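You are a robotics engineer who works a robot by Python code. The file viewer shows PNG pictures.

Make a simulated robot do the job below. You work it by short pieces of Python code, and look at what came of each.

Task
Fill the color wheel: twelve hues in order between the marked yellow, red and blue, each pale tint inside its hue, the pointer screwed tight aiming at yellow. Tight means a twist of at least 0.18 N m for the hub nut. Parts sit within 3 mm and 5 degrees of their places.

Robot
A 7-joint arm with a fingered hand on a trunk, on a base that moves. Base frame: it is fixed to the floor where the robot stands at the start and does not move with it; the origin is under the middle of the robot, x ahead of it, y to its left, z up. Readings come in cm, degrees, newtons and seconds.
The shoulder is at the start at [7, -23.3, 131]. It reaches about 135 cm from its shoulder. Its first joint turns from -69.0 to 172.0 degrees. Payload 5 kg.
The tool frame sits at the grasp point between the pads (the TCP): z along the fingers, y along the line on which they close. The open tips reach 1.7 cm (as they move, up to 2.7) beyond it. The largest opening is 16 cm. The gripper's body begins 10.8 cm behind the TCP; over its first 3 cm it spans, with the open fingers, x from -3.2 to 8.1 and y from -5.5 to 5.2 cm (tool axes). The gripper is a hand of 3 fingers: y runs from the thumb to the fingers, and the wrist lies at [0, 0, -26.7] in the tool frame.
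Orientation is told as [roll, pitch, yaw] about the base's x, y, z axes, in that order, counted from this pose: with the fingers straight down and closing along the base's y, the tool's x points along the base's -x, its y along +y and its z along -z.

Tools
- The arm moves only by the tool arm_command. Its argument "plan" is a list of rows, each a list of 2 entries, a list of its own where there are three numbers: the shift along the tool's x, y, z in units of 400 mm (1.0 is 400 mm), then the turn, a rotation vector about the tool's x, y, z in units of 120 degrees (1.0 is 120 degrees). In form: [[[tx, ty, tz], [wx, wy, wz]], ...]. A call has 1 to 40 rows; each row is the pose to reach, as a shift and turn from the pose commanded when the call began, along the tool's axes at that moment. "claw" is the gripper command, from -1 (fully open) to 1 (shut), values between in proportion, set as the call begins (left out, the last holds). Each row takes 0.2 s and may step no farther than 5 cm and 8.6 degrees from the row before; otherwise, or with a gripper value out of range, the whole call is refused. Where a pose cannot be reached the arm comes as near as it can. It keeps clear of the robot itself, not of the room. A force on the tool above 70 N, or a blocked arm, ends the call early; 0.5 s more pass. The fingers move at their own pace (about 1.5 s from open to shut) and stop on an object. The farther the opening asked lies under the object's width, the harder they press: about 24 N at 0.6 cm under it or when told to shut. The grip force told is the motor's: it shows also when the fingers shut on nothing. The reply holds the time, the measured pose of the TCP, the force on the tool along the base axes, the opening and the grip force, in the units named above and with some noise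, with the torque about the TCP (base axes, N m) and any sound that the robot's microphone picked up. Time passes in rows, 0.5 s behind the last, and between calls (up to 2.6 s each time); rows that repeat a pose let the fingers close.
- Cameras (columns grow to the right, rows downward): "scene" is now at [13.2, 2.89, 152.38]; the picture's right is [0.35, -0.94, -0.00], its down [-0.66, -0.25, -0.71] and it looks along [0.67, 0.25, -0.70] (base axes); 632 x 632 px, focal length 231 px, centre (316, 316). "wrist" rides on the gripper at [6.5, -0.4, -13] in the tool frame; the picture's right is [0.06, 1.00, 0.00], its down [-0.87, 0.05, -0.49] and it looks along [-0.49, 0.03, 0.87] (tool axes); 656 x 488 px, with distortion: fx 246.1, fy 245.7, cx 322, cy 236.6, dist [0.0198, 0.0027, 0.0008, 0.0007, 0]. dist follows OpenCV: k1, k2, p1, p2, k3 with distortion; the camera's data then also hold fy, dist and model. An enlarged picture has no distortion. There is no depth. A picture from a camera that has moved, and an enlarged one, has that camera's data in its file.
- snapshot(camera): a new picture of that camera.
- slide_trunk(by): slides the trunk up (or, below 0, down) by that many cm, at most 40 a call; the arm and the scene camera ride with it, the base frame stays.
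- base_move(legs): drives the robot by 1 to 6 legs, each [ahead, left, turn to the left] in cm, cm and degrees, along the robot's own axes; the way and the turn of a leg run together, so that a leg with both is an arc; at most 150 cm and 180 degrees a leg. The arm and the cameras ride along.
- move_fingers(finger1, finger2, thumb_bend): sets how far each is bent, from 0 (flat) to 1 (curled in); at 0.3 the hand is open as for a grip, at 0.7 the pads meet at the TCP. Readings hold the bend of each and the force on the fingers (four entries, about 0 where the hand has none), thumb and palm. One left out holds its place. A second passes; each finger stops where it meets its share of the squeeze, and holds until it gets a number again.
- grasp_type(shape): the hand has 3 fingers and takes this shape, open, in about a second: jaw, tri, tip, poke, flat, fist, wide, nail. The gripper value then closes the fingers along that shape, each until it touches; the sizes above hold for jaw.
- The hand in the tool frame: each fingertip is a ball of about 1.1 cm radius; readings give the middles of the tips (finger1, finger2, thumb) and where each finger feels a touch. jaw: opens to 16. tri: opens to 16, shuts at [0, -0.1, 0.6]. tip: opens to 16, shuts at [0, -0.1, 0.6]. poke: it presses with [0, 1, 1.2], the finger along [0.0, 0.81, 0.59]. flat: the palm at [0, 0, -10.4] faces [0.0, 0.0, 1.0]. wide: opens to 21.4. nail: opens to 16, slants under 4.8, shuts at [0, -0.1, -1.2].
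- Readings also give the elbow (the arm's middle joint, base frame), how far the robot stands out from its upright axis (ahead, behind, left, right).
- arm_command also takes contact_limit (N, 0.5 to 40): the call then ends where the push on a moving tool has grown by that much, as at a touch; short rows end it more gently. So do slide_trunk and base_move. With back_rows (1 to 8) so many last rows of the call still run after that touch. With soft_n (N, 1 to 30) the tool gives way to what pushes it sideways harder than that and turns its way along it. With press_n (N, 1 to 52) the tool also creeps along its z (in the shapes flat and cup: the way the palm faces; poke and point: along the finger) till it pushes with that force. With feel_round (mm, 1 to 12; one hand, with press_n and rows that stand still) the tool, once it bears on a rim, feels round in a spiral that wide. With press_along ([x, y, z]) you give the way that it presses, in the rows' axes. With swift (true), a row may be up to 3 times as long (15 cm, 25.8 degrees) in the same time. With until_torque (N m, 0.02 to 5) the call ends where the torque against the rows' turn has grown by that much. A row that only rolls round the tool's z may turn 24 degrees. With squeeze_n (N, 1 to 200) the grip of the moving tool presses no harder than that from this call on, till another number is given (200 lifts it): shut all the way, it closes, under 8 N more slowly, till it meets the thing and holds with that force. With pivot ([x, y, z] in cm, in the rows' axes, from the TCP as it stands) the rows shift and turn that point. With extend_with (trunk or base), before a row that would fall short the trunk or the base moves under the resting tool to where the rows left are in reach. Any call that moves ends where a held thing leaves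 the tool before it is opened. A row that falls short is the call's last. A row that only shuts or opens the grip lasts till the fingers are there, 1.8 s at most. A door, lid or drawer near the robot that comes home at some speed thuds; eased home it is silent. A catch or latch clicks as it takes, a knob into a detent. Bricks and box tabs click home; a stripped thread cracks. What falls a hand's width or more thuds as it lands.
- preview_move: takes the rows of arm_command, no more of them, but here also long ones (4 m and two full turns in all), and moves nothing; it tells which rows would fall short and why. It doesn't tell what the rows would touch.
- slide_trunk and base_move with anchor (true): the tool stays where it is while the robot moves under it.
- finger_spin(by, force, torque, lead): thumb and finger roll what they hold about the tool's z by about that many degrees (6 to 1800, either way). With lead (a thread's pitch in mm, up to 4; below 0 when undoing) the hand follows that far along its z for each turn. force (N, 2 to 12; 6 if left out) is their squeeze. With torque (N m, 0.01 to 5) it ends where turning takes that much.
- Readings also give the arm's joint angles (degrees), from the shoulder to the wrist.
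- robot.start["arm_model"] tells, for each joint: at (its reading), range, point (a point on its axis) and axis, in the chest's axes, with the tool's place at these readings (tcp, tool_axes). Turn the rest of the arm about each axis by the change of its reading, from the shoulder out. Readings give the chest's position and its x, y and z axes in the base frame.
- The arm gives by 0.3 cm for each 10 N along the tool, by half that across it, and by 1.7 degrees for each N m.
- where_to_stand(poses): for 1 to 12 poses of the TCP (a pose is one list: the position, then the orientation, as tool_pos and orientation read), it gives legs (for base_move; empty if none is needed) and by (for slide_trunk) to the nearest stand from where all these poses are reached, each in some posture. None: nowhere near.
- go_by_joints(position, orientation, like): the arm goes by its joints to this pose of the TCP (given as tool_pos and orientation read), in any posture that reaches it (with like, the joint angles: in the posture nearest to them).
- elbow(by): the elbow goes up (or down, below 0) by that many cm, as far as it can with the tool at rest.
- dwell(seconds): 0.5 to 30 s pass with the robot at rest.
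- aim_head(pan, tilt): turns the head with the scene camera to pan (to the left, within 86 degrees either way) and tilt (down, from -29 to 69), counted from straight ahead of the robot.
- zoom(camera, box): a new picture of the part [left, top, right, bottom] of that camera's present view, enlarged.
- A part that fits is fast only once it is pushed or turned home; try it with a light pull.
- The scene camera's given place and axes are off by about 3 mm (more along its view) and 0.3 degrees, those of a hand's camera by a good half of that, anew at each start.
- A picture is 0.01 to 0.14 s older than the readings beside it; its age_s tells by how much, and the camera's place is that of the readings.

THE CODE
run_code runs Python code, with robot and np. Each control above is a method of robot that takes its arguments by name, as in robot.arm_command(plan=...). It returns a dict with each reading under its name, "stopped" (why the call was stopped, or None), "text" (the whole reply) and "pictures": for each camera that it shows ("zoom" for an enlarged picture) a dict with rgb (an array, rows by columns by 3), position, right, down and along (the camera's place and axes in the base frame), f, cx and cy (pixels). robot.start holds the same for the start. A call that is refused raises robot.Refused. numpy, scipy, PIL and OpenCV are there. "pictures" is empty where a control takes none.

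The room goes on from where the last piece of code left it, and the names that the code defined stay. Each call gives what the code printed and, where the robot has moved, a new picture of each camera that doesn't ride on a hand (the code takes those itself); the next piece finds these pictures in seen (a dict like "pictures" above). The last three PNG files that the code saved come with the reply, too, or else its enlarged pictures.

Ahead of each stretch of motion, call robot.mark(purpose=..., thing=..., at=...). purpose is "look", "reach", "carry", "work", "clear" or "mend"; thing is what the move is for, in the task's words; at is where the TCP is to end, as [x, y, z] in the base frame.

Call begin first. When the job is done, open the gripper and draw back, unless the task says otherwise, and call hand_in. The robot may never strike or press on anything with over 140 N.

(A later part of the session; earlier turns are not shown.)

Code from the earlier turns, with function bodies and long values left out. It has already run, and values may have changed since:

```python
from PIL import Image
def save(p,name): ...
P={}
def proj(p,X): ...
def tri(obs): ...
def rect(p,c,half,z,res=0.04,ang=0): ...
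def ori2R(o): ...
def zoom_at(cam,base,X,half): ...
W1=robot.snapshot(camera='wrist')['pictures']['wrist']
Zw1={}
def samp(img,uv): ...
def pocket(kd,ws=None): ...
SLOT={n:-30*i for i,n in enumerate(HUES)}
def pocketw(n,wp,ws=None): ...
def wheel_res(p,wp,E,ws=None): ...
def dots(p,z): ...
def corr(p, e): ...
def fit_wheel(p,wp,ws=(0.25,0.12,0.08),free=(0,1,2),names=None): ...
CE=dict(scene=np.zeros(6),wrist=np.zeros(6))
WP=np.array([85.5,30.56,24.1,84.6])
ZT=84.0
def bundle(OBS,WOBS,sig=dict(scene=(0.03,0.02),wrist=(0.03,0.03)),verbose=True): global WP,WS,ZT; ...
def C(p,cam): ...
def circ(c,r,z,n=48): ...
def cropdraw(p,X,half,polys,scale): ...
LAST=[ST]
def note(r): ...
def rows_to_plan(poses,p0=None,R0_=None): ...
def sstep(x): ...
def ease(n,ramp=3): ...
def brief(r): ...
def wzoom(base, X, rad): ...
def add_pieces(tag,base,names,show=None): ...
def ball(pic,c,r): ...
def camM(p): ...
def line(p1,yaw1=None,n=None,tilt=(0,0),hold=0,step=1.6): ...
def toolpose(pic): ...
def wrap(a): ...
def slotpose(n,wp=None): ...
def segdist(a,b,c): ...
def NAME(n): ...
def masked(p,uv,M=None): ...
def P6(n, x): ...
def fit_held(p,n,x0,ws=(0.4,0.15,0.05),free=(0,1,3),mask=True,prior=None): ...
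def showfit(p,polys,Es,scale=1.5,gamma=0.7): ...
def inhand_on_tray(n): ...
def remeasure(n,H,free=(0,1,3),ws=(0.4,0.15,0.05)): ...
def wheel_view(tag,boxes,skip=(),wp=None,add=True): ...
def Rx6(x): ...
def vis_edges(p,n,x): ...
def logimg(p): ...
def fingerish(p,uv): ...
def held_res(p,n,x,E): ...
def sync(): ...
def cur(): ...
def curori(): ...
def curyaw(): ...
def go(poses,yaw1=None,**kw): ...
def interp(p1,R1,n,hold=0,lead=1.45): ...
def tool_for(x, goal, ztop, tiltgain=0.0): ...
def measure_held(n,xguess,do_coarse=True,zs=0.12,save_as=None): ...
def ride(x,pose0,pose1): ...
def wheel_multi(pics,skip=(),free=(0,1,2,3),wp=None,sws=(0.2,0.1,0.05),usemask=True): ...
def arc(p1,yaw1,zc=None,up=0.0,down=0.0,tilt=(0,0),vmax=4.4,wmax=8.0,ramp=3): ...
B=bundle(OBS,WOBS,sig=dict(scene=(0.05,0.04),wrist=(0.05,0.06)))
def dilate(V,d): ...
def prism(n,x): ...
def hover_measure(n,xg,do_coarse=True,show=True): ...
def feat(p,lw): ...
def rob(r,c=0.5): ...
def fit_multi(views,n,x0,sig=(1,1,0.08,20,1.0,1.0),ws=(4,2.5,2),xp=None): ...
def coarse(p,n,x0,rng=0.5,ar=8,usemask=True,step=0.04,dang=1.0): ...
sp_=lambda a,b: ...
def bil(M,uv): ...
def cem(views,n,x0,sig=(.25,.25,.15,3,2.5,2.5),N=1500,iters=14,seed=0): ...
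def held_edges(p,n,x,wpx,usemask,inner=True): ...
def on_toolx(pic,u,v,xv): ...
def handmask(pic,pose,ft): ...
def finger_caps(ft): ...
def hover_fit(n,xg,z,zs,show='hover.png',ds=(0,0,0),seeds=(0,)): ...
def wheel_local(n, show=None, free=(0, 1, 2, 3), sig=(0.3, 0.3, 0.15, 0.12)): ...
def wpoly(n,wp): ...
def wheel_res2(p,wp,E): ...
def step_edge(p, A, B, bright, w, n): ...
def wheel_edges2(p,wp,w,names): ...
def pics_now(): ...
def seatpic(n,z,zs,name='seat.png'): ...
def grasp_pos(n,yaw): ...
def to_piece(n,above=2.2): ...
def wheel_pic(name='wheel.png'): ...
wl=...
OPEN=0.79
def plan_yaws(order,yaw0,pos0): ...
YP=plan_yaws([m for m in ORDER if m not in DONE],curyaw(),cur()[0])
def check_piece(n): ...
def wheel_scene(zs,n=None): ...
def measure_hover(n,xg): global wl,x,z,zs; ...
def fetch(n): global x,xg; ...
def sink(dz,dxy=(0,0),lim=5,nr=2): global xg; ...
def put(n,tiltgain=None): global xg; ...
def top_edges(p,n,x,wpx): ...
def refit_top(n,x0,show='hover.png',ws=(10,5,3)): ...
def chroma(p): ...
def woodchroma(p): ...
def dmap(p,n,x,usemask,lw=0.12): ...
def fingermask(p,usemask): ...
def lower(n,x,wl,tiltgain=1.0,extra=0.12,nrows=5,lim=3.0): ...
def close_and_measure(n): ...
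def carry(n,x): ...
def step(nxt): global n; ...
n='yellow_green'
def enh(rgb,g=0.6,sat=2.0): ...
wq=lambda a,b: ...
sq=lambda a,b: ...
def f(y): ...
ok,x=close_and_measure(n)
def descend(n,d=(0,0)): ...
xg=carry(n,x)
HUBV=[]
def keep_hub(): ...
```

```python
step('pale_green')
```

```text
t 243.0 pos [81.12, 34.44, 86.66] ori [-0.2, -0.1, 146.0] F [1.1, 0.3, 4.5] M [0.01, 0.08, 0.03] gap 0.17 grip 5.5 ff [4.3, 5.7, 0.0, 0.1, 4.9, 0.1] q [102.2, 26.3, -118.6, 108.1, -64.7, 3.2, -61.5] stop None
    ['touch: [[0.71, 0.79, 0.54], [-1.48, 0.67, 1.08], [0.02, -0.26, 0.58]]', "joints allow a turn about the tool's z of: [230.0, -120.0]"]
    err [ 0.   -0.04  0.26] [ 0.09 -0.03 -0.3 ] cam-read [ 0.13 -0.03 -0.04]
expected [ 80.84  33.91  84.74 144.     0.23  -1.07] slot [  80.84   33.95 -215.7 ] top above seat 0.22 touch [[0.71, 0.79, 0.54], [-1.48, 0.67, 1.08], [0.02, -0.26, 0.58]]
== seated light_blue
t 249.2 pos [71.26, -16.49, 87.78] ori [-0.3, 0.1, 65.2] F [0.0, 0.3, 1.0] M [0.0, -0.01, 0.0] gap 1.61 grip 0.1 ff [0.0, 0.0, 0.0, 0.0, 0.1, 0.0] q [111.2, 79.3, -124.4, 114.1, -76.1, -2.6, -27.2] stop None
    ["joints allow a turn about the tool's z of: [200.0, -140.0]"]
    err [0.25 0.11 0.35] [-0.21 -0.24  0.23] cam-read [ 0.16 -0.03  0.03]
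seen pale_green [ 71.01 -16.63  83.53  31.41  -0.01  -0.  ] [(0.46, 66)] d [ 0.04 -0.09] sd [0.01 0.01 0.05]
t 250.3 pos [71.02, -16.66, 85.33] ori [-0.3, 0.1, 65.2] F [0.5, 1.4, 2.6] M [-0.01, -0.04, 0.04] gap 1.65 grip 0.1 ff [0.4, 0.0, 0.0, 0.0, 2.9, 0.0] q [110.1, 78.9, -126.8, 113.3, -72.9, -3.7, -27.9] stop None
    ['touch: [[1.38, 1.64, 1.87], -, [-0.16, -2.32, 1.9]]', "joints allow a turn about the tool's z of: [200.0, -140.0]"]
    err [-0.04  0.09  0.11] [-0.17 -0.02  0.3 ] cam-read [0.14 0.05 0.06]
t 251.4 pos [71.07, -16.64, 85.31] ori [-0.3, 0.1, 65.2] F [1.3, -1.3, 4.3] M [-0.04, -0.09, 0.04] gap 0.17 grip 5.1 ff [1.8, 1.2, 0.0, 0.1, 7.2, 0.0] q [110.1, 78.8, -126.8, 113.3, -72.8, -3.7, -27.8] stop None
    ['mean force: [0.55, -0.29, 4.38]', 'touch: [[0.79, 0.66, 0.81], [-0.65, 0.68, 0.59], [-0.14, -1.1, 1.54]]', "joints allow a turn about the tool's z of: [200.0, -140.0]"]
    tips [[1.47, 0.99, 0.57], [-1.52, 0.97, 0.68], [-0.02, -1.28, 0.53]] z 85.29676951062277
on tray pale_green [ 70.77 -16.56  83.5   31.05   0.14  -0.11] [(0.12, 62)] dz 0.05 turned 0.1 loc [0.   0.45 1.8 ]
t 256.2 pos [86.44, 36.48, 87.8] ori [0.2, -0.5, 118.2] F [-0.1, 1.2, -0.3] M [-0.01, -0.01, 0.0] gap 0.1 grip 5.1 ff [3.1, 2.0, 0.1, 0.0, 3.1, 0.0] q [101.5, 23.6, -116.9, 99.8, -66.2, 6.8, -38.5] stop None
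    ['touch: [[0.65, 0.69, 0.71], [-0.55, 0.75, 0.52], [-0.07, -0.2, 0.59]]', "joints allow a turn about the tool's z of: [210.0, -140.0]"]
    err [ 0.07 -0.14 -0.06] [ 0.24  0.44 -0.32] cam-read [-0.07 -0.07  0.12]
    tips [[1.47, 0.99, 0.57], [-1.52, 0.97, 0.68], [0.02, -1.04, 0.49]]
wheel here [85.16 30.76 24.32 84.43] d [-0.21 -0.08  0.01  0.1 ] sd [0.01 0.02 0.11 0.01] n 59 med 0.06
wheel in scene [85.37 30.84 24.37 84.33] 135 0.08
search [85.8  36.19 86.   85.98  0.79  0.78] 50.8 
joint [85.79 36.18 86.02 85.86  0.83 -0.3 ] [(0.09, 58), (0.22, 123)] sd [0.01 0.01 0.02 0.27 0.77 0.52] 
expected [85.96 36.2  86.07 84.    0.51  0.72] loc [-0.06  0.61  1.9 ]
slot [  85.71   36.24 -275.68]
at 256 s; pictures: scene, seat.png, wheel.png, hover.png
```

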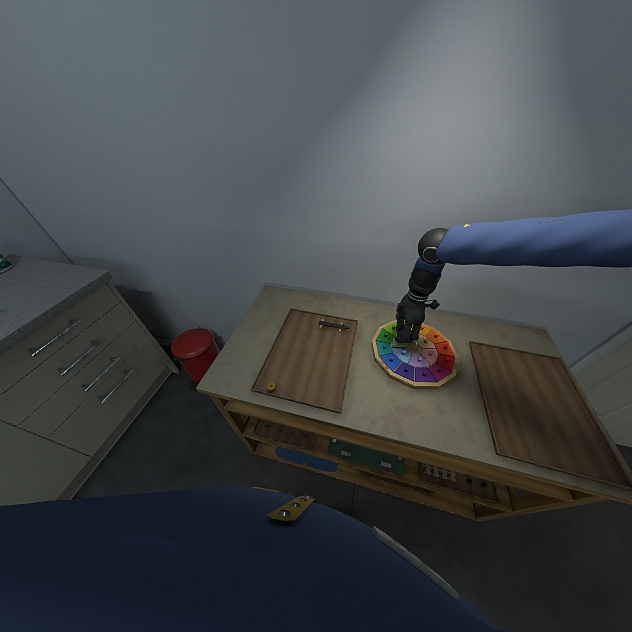

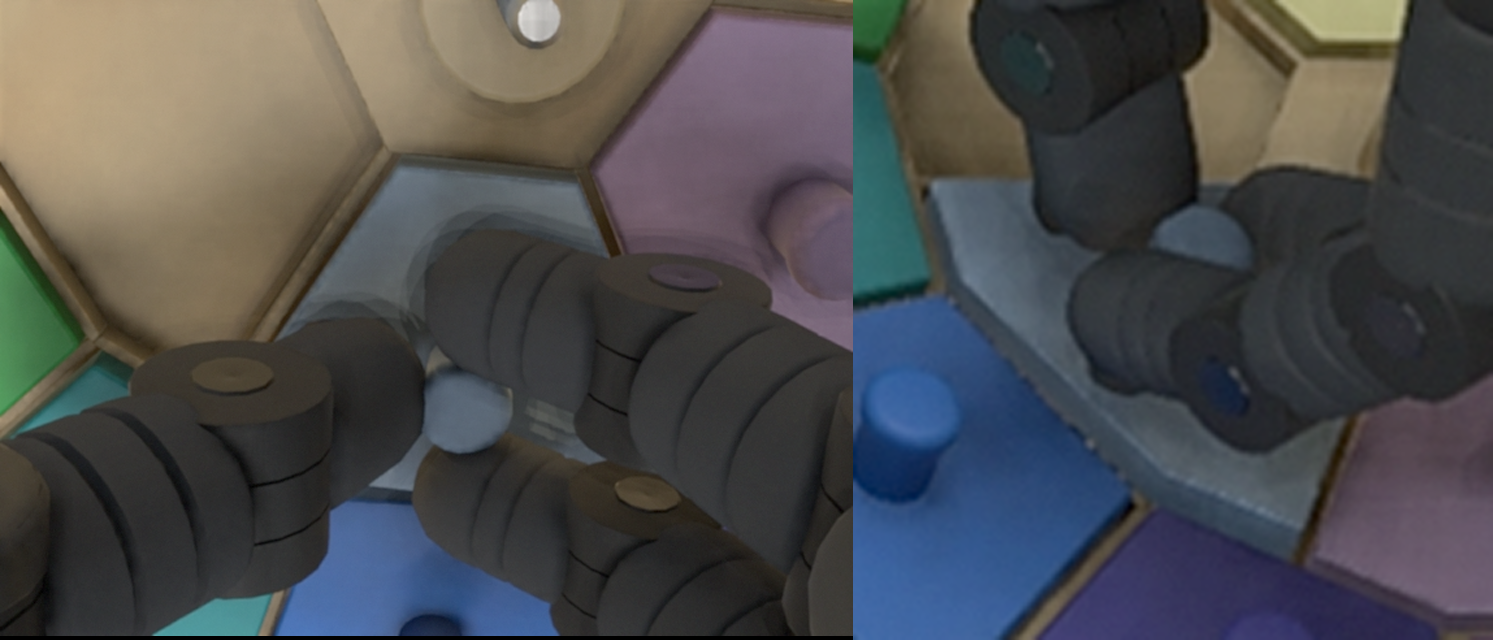

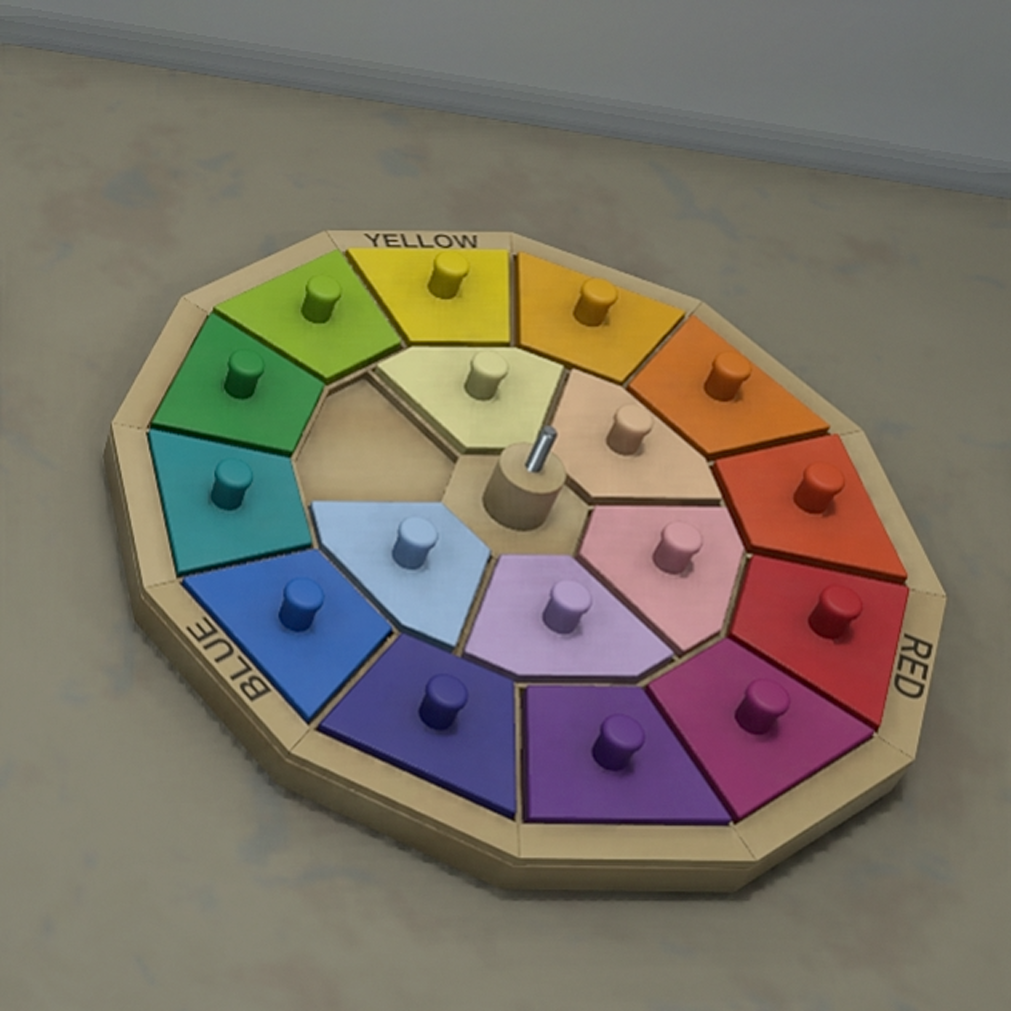

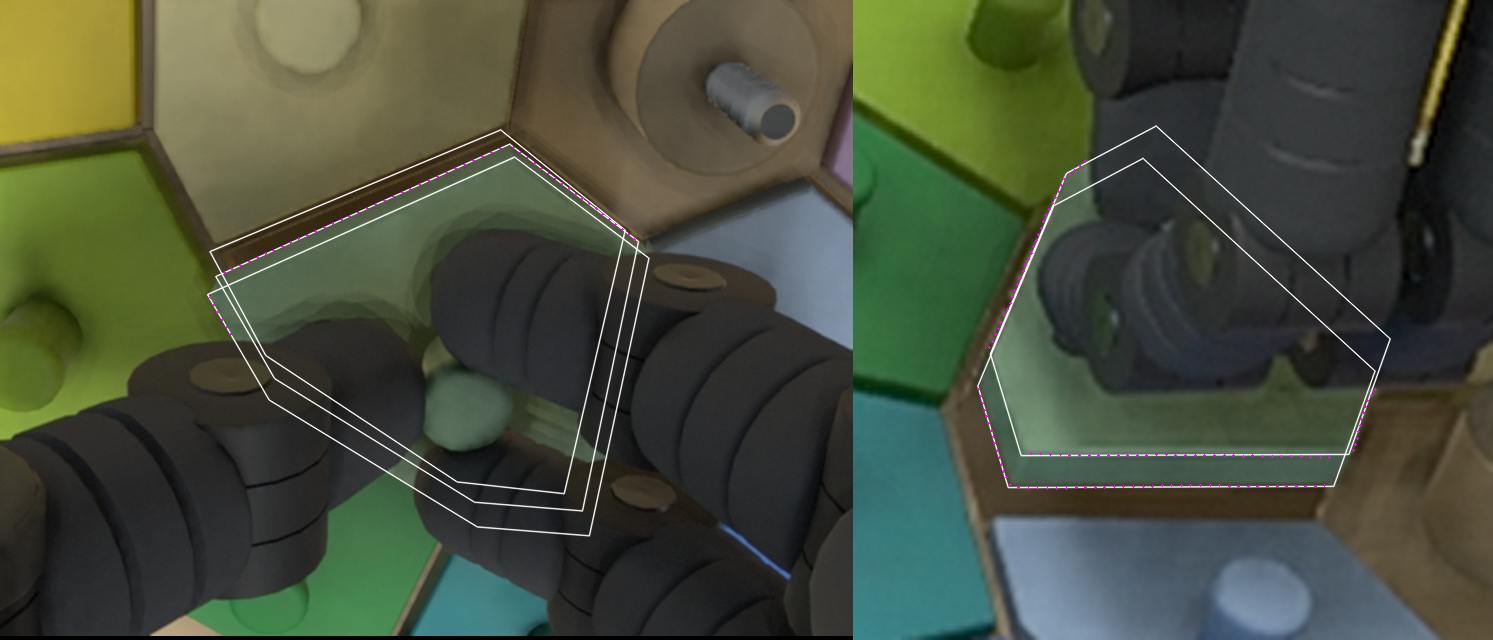

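```python
keep_hub()
zz=robot.zoom(camera='wrist',box=[250,110,430,244])['pictures']['zoom'];pc=C(zz,'wrist')
Image.fromarray(showfit(pc,[pocketw(m,wl) for m in SLOT]+[circ(wl,1.2,wl[3]),circ(wl,1.2,wl[3]+2.3),circ(wl,.3,wl[3]+2.3),circ(wl,.3,wl[3]+4.3)],[],2,0.55)).save('a.png')
```

```text
at 256 s; pictures: a.png
```

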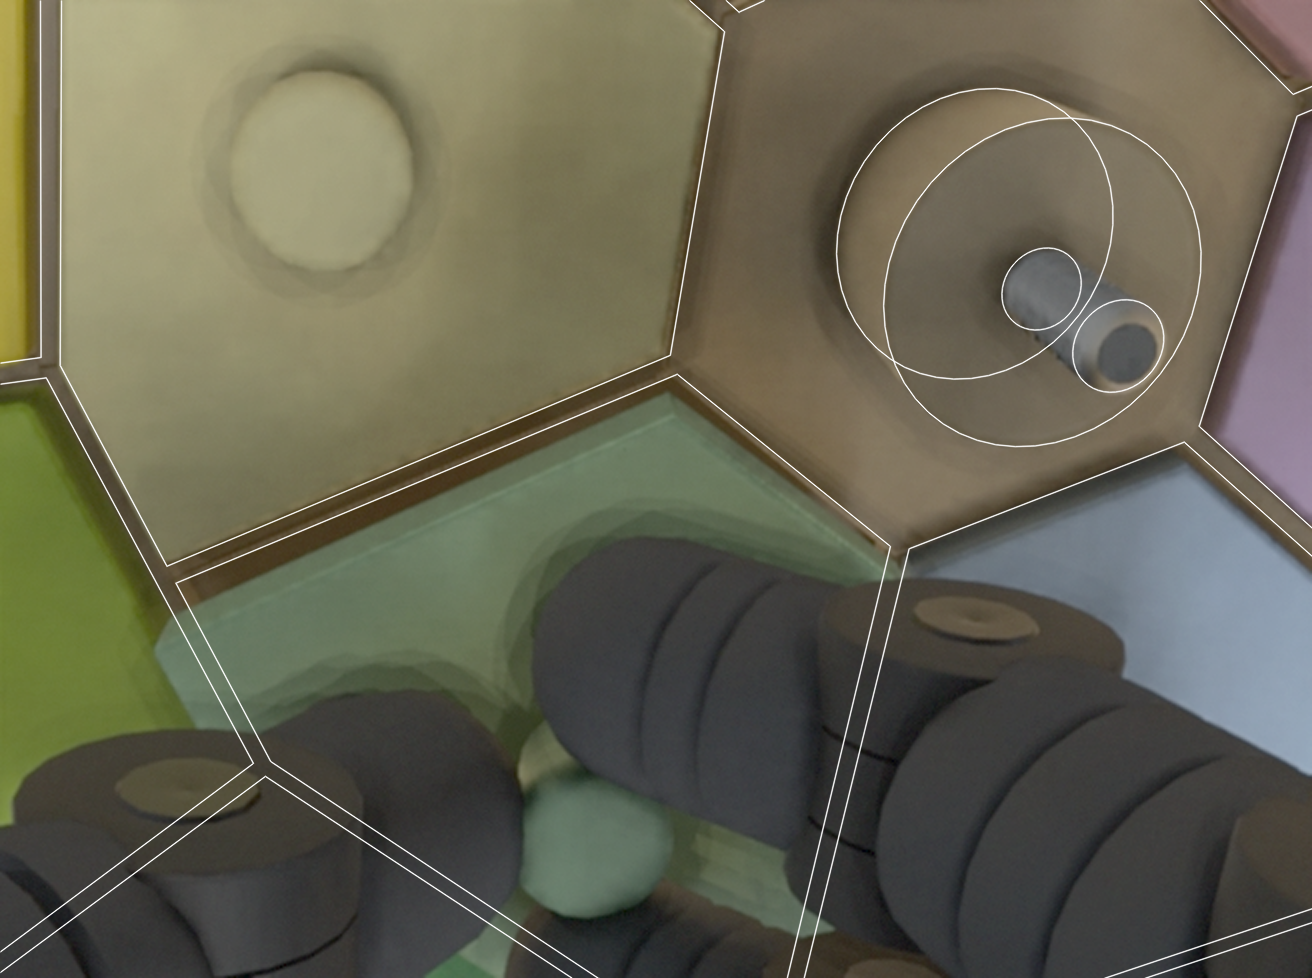

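```python
step(None)
S=robot.snapshot(camera='scene')['pictures']['scene']
zp=zoom_at('scene',S,np.array([84.3,63.3,83.5]),52.6);zn=zoom_at('scene',S,np.array([50.7,70,83.5]),52.6)
Image.fromarray(cropdraw(C(zp,'scene'),np.array([84.3,63.3,83.5]),120,[],5)).save('a.png')
Image.fromarray(cropdraw(C(zn,'scene'),np.array([50.7,70,83.5]),70,[],7)).save('b.png')
```

```text
t 258.1 pos [86.41, 36.36, 86.46] ori [0.2, -0.5, 116.9] F [0.1, 0.6, 4.3] M [-0.06, -0.05, -0.03] gap 0.1 grip 4.9 ff [5.3, 2.7, 0.0, 0.0, 5.2, 0.0] q [100.4, 23.5, -117.0, 99.3, -65.8, 6.0, -37.4] stop None
    ['touch: [[1.31, 0.75, 1.13], [-0.75, 0.76, 0.48], [0.18, -0.7, 1.04]]', "joints allow a turn about the tool's z of: [210.0, -140.0]"]
    err [ 0.22  0.04 -0.04] [ 0.07 -0.12  0.27] cam-read [0.1  0.13 0.08]
expected [85.93 36.29 84.64 84.59  0.9  -0.44] slot [  85.71   36.24 -275.68] top above seat -0.08 touch [[1.31, 0.75, 1.13], [-0.75, 0.76, 0.48], [0.18, -0.7, 1.04]]
== seated pale_green
at 258 s; pictures: scene, seat.png, a.png, b.png
```

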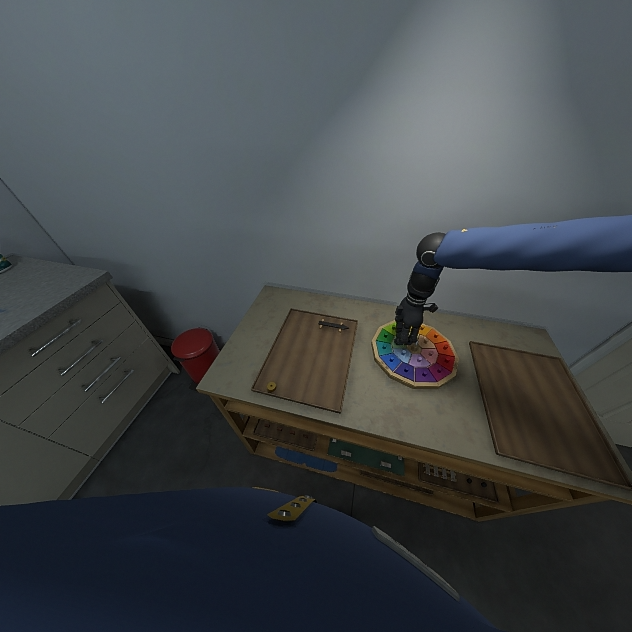

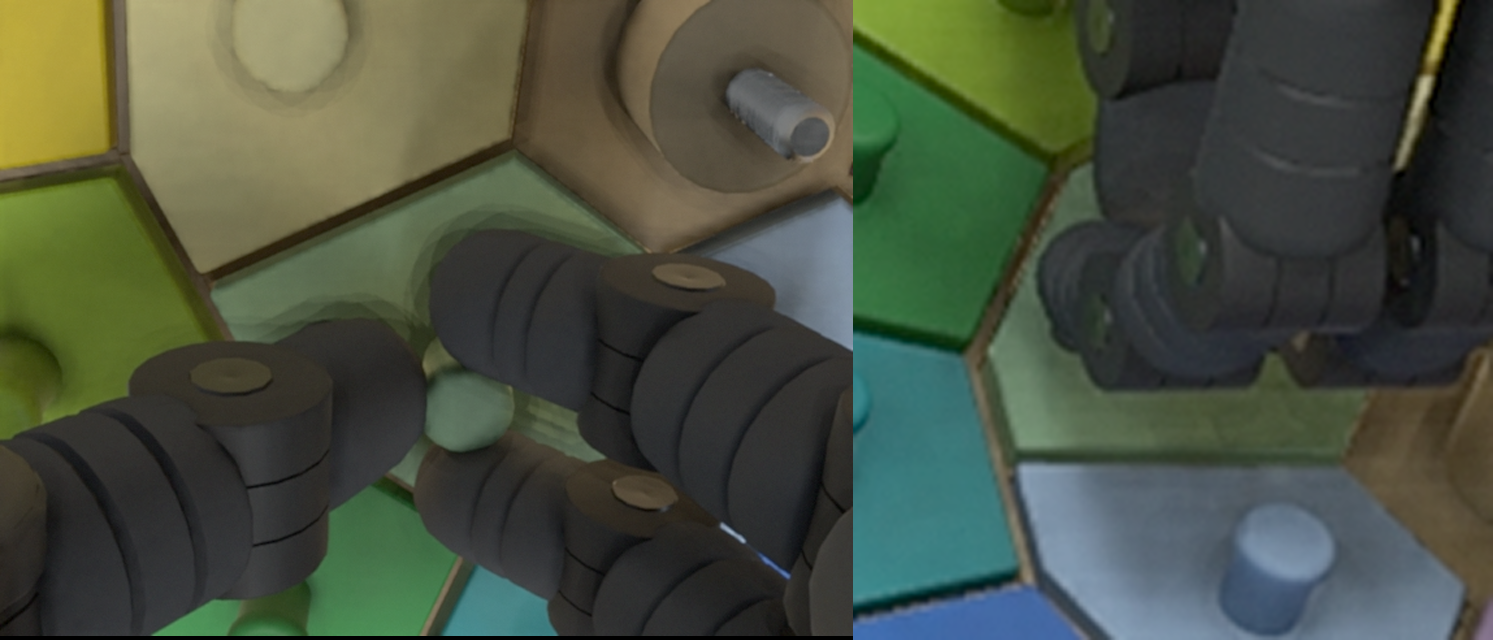

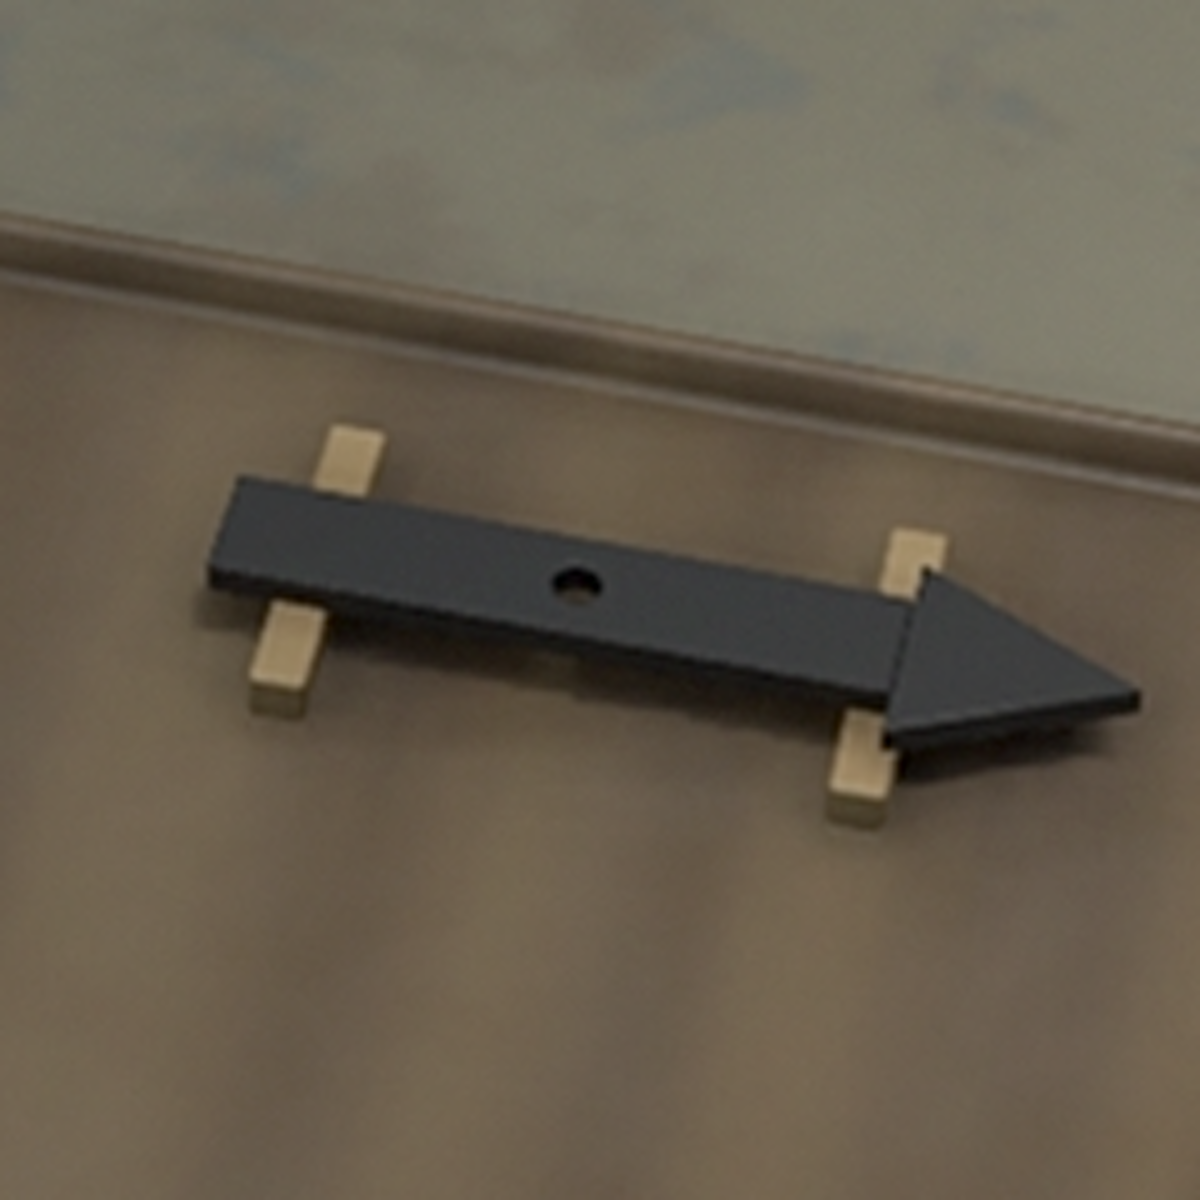

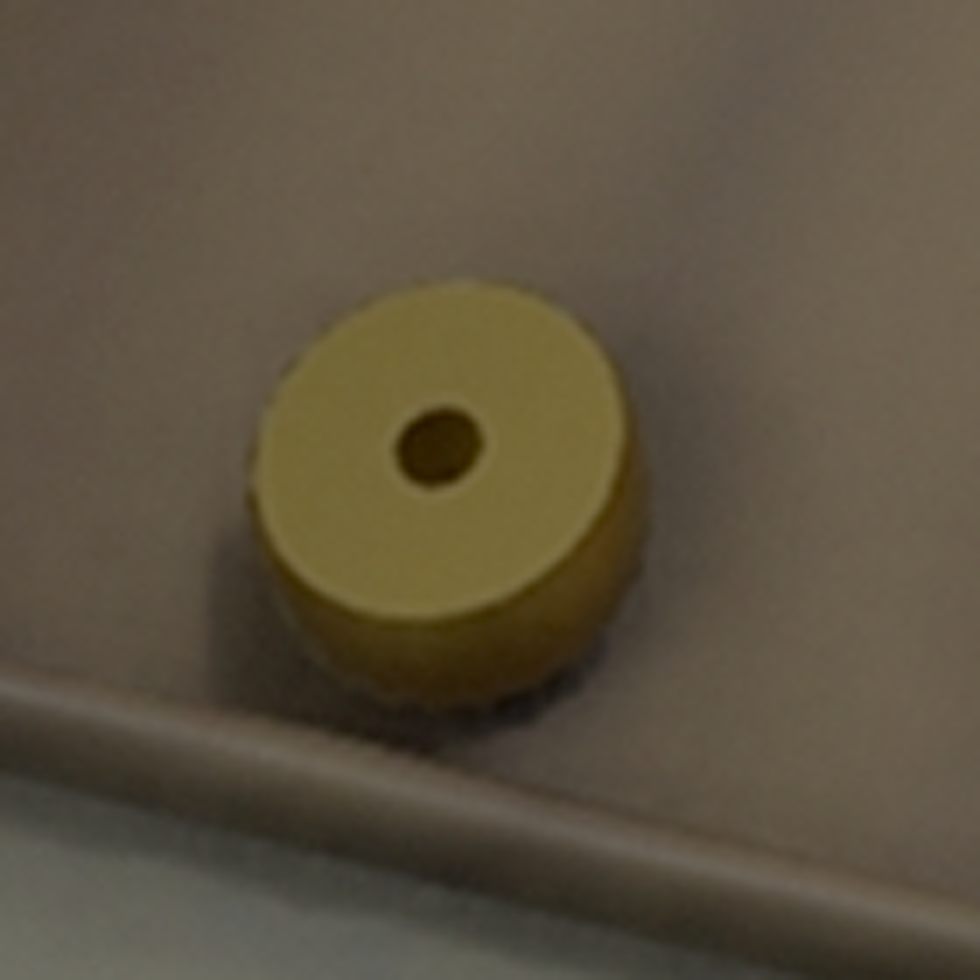

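```python
psp=C(zp,'scene');u,v=proj(psp,np.array([84.3,63.3,83.5]))[0];u0=int(max(0,u-120));v0=int(max(0,v-120));sq=lambda a,b:(psp,u0+a/5,v0+b/5)
pw0=corr(P['wptr'],CE['wrist']+B['tw0']);pw1=corr(Zw1['e'],CE['wrist']+B['tw1'])
Q={}
for k,o in dict(tailfar=[sq(240,476),(pw0,487,324)],tailnear=[sq(208,565),(pw0,490,293)],hole=[sq(577,586),(pw0,360,320)],tip=[sq(1142,692),(pw0,162,336)],headfar=[sq(928,567),(pw0,243,357)],headnear=[sq(882,735),(pw0,245,303)],
   stickA=[sq(278,680),(pw0,453,260)],stickB=[sq(857,790),(pw0,245,278)]).items():
    Q[k],e=tri(o);print(k,Q[k],np.round(e,2))
print('tail near bottom z', [(zz,proj(psp,np.r_[Q['tailnear'][:2],zz])[0]*5-[u0*5,v0*5]) for zz in Q['tailnear'][2]-np.array([0,.4,.5])])
zt=np.mean([Q[k][2] for k in ['tailfar','tailnear','hole']]);print(zt)
Image.fromarray(np.hstack([rect(psp,Q['hole'],8,zt,0.025),rect(pw1,Q['hole'],8,zt,0.025)])).save('a.png')
psn=C(zn,'scene');u,v=proj(psn,np.array([50.7,70,83.5]))[0];u1=int(max(0,u-70));v1=int(max(0,v-70))
NUT,e=tri([(psn,u1+440/7,v1+447/7),(corr(P['wleft'],CE['wrist']+B['tw0']),460,75),(corr(W1,CE['wrist']+B['tw1']),558/2,241.5/2)]);print('nut',NUT,e)
Image.fromarray(cropdraw(psn,np.array([50.7,70,83.5]),70,[circ(NUT,1.6,NUT[2]),circ(NUT,.35,NUT[2]),circ(NUT,1.6,ZT-.8)],7)).save('b.png')
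```

```text
tailfar [84.   68.61 83.95] [0.01 0.01]
tailnear [82.53 68.4  83.71] [0.02 0.02]
hole [84.24 63.64 83.77] [0.01 0.01]
tip [85.81 56.05 83.6 ] [0.01 0.01]
headfar [86.46 59.41 83.91] [0.01 0.01]
headnear [83.54 58.88 83.76] [0.06 0.06]
stickA [81.51 66.88 83.06] [0. 0.]
stickB [83.28 59.11 82.75] [0.01 0.01]
tail near bottom z [(np.float64(83.70539426771985), array([208.74, 564.05])), (np.float64(83.30539426771985), array([208.67, 583.98])), (np.float64(83.20539426771985), array([208.66, 588.95]))]
83.81091691930978
nut [50.54 70.19 84.38] [np.float64(0.02635269867890154), np.float64(0.0072782002141142865), np.float64(0.02073512061160018)]
at 258 s; pictures: a.png, b.png
```

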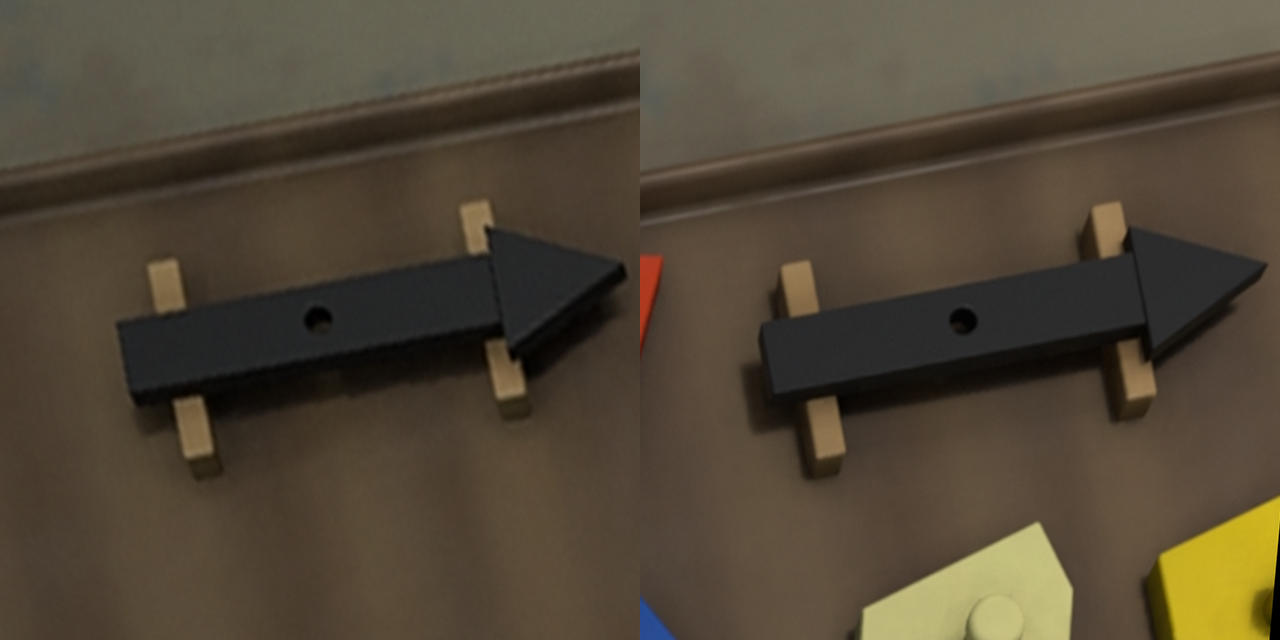

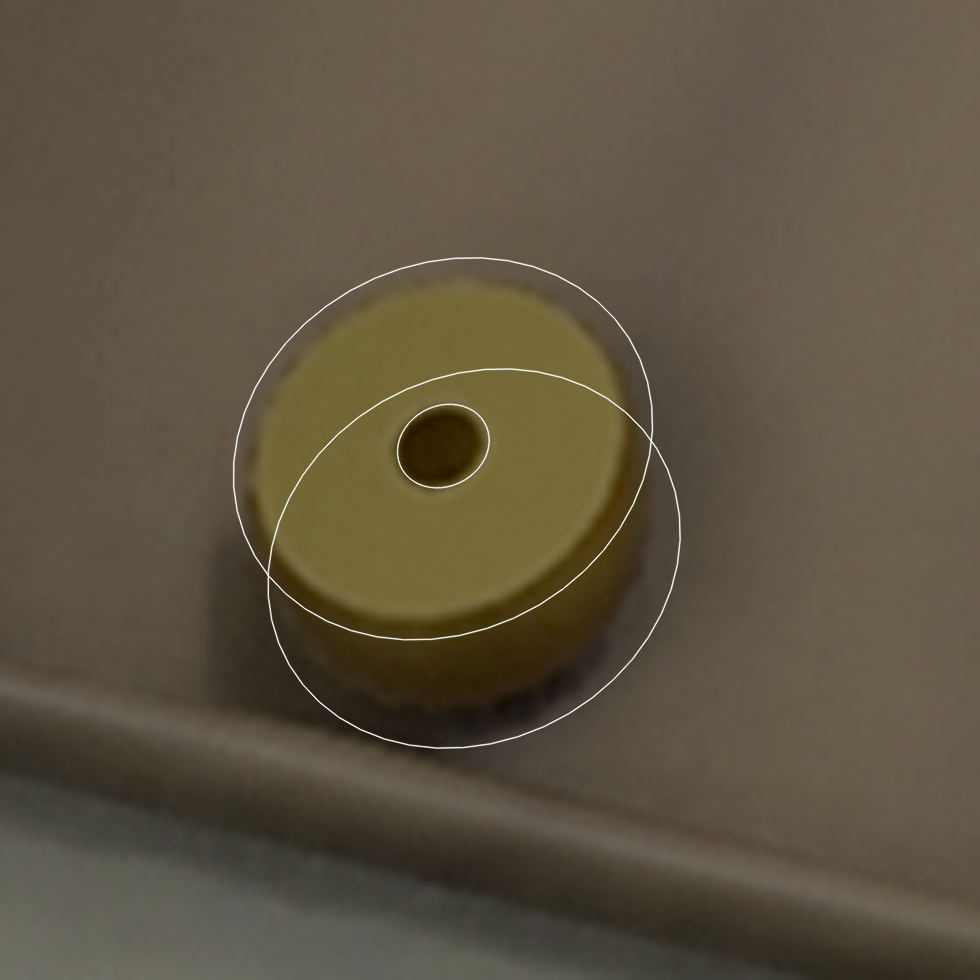

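```python
PH=np.array([84.24,63.64,83.8]);PA=-79.7;pdir=np.array([np.cos(np.radians(PA)),np.sin(np.radians(PA)),0])
yw=PA+180;g=PH+0.7*pdir;g[2]=91.0
ps=[cur()]+arc(g,yw,zc=92.6,up=1,down=0)
robot.mark(purpose='reach',thing='the pointer',at=[float(g[0]),float(g[1]),84.0])
r=go(ps,yw,claw=OPEN)
r=note(robot.grasp_type(shape='nail'));print(r['fingertips']);sync()
zs=wheel_pic()
g[2]=86.6
r=go(interp(g,ori2R([0,0,yw]),8),yw,claw=1-2.9/8);print(r['fingertips'],r['bend'])
Wp=sync();Image.fromarray(Wp['rgb']).resize((1312,976),Image.LANCZOS).save('a.png')
S=robot.snapshot(camera='scene')['pictures']['scene'];zp=zoom_at('scene',S,cur()[0],52.6)
Image.fromarray(cropdraw(C(zp,'scene'),cur()[0],130,[],4)).save('b.png')
```

```text
t 262.6 pos [84.32, 62.93, 90.82] ori [-0.1, 0.2, 100.2] F [-0.2, 0.3, 0.5] M [-0.01, -0.03, -0.03] gap 1.67 grip 0.0 ff [0.0, 0.0, 0.0, 0.1, 0.1, 0.1] q [101.0, -1.1, -112.6, 83.3, -68.7, 13.1, -10.8] stop None
    ["joints allow a turn about the tool's z of: [190.0, -180.0]"]
    err [-0.06 -0.1  -0.08] [-0.27 -0.1  -0.16] cam-read [-0.01 -0.07  0.1 ]
[[1.5, 8.28, 0.84], [-1.56, 8.75, 0.77], [-0.14, -8.85, 0.66]]
t 265.6 pos [84.41, 63.14, 86.54] ori [-0.1, 0.0, 100.0] F [-0.3, 0.4, 0.1] M [-0.01, 0.05, 0.02] gap 4.23 grip 0.0 ff [0.0, 0.1, 0.0, 0.1, 0.1, 0.0] q [98.1, -1.7, -113.9, 81.6, -67.2, 11.0, -11.6] stop None
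    ["joints allow a turn about the tool's z of: [190.0, -180.0]"]
    err [ 0.07  0.17 -0.04] [-0.06 -0.08 -0.15] cam-read [ 0.03 -0.02  0.02]
[[1.5, 2.6, -1.07], [-1.41, 2.48, -1.05], [0.04, -3.3, -1.24]] [0.67, 0.68, 0.42]
at 266 s; pictures: scene, wheel.png, a.png, b.png
```

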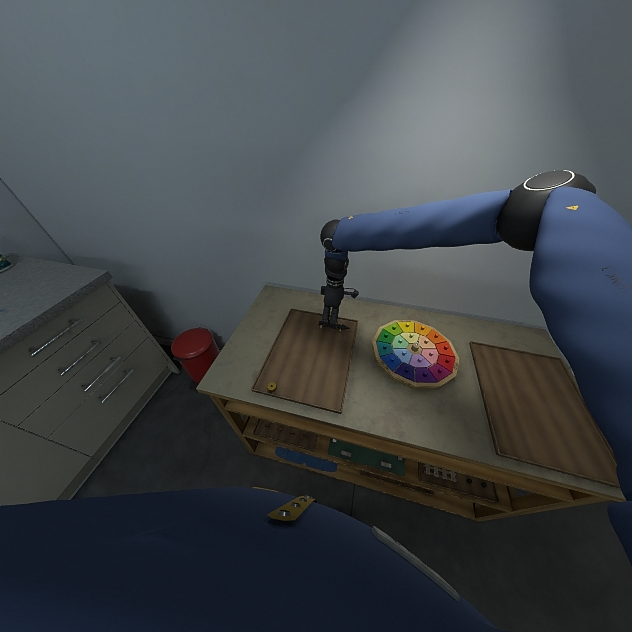

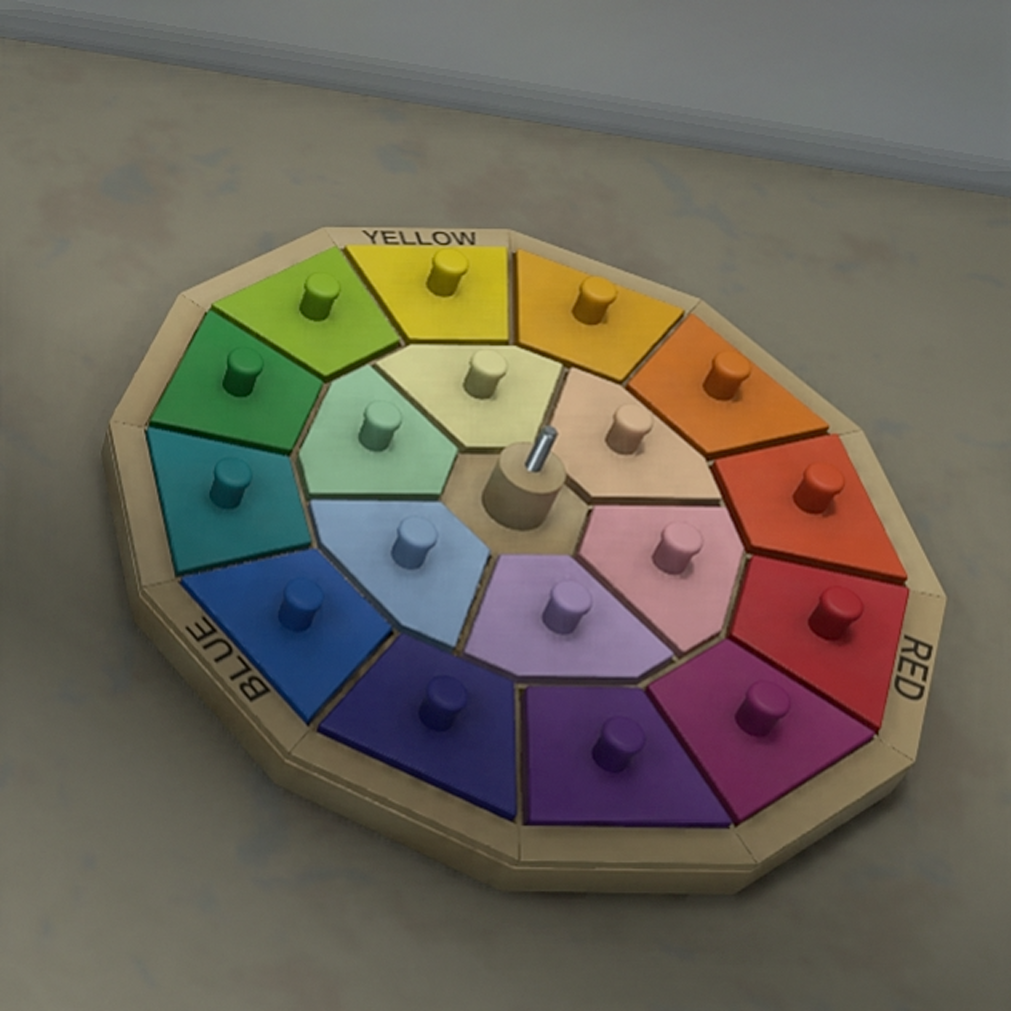

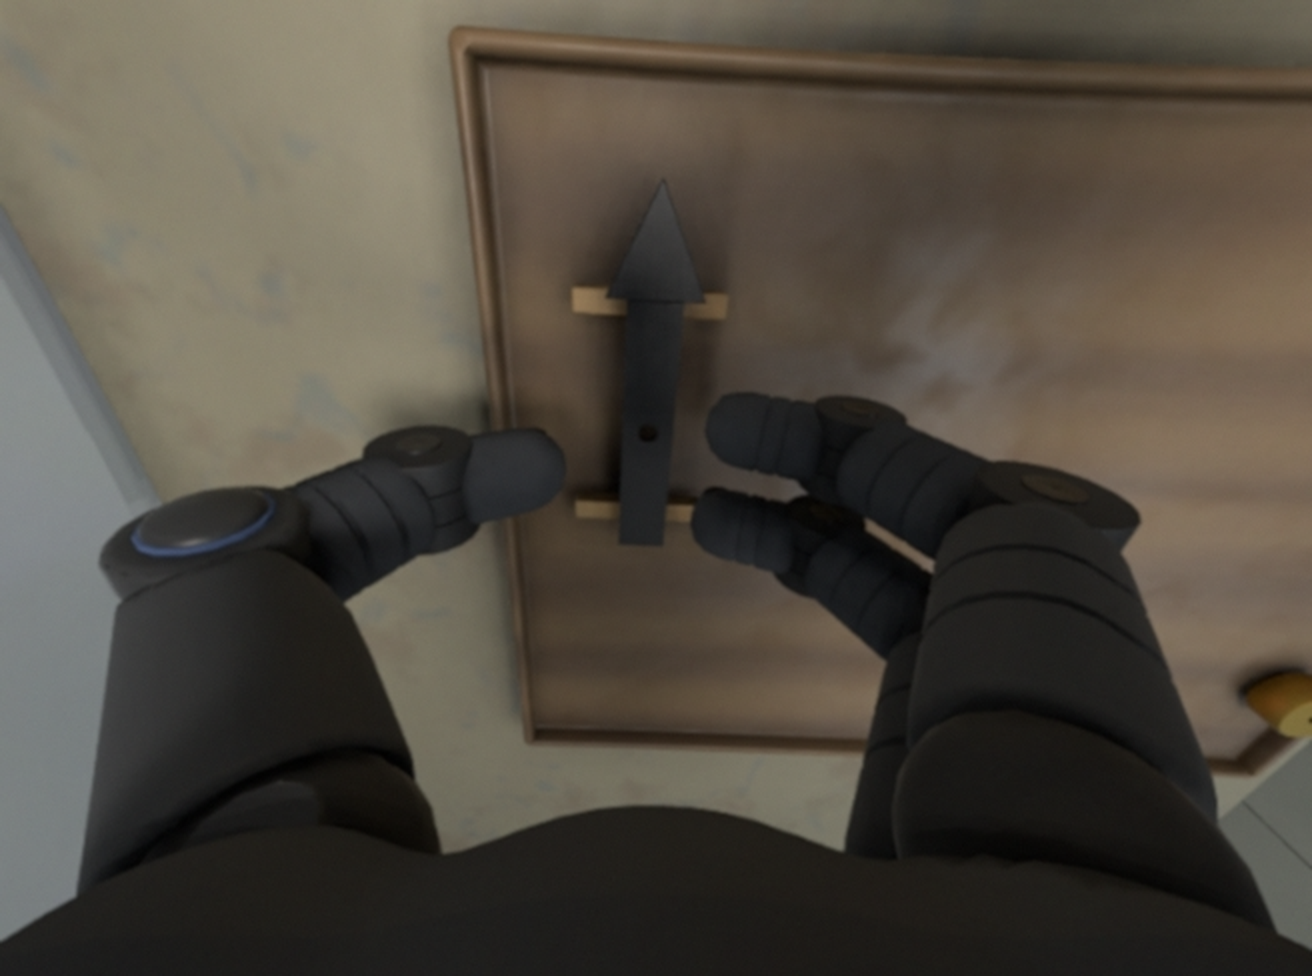

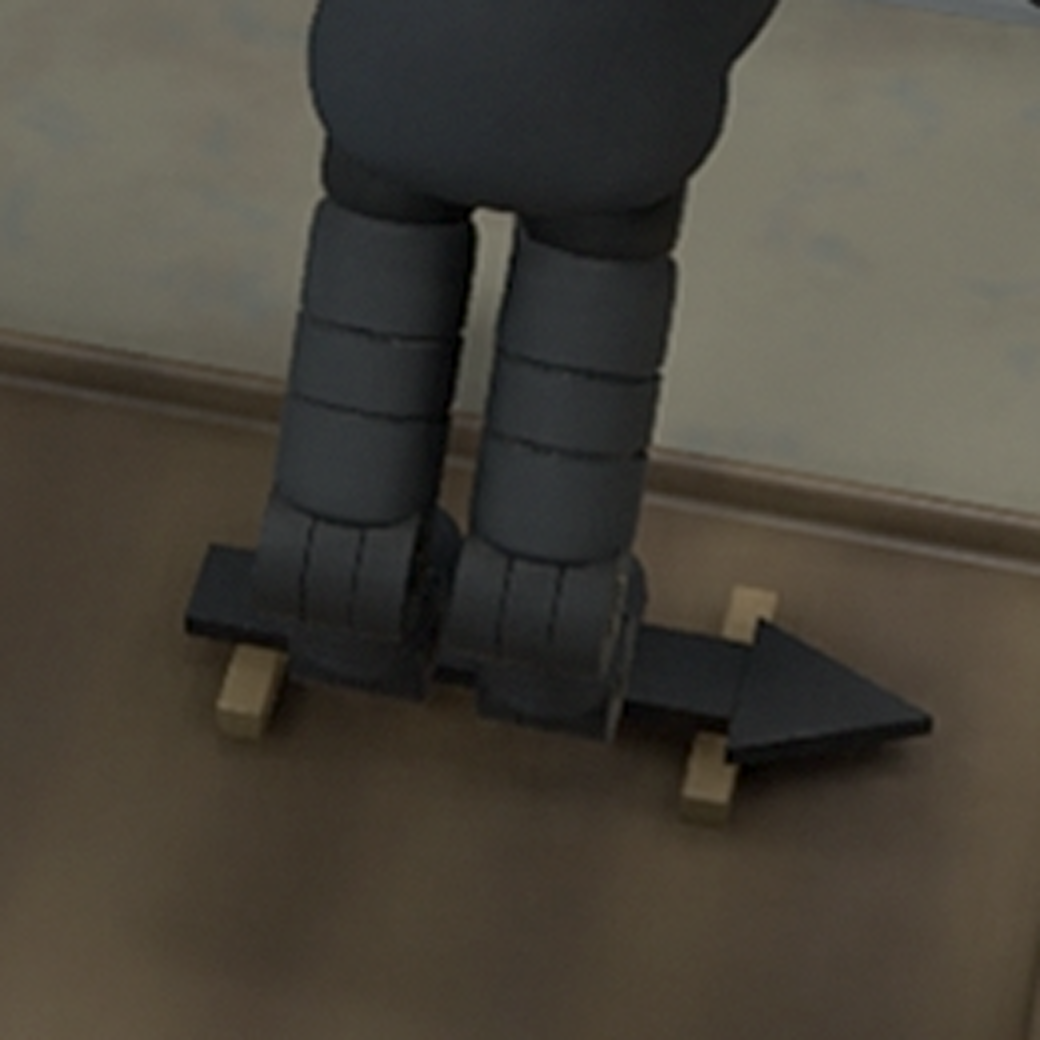

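```python
import inspect
pw=sync();print(cur(),curyaw())
save(pw,'w0.png')
ps=robot.snapshot(camera='scene')['pictures']['scene']
z=zoom_at('scene',ps,np.array(PH),30);save(z,'s0.png')
save(ps,'s1.png')
print(PH,PA,pdir,NUT,WP)
```

```text
(array([84.44, 63.12, 86.55]), array([[ 0.18, -0.98,  0.  ],
       [-0.98, -0.18, -0.  ],
       [ 0.  , -0.  , -1.  ]])) 100.15854188933311
[84.24 63.64 83.8 ] -79.7 [ 0.18 -0.98  0.  ] [50.54 70.19 84.38] [85.37 30.84 24.31 84.33]
at 266 s; pictures: w0.png, s0.png, s1.png
```

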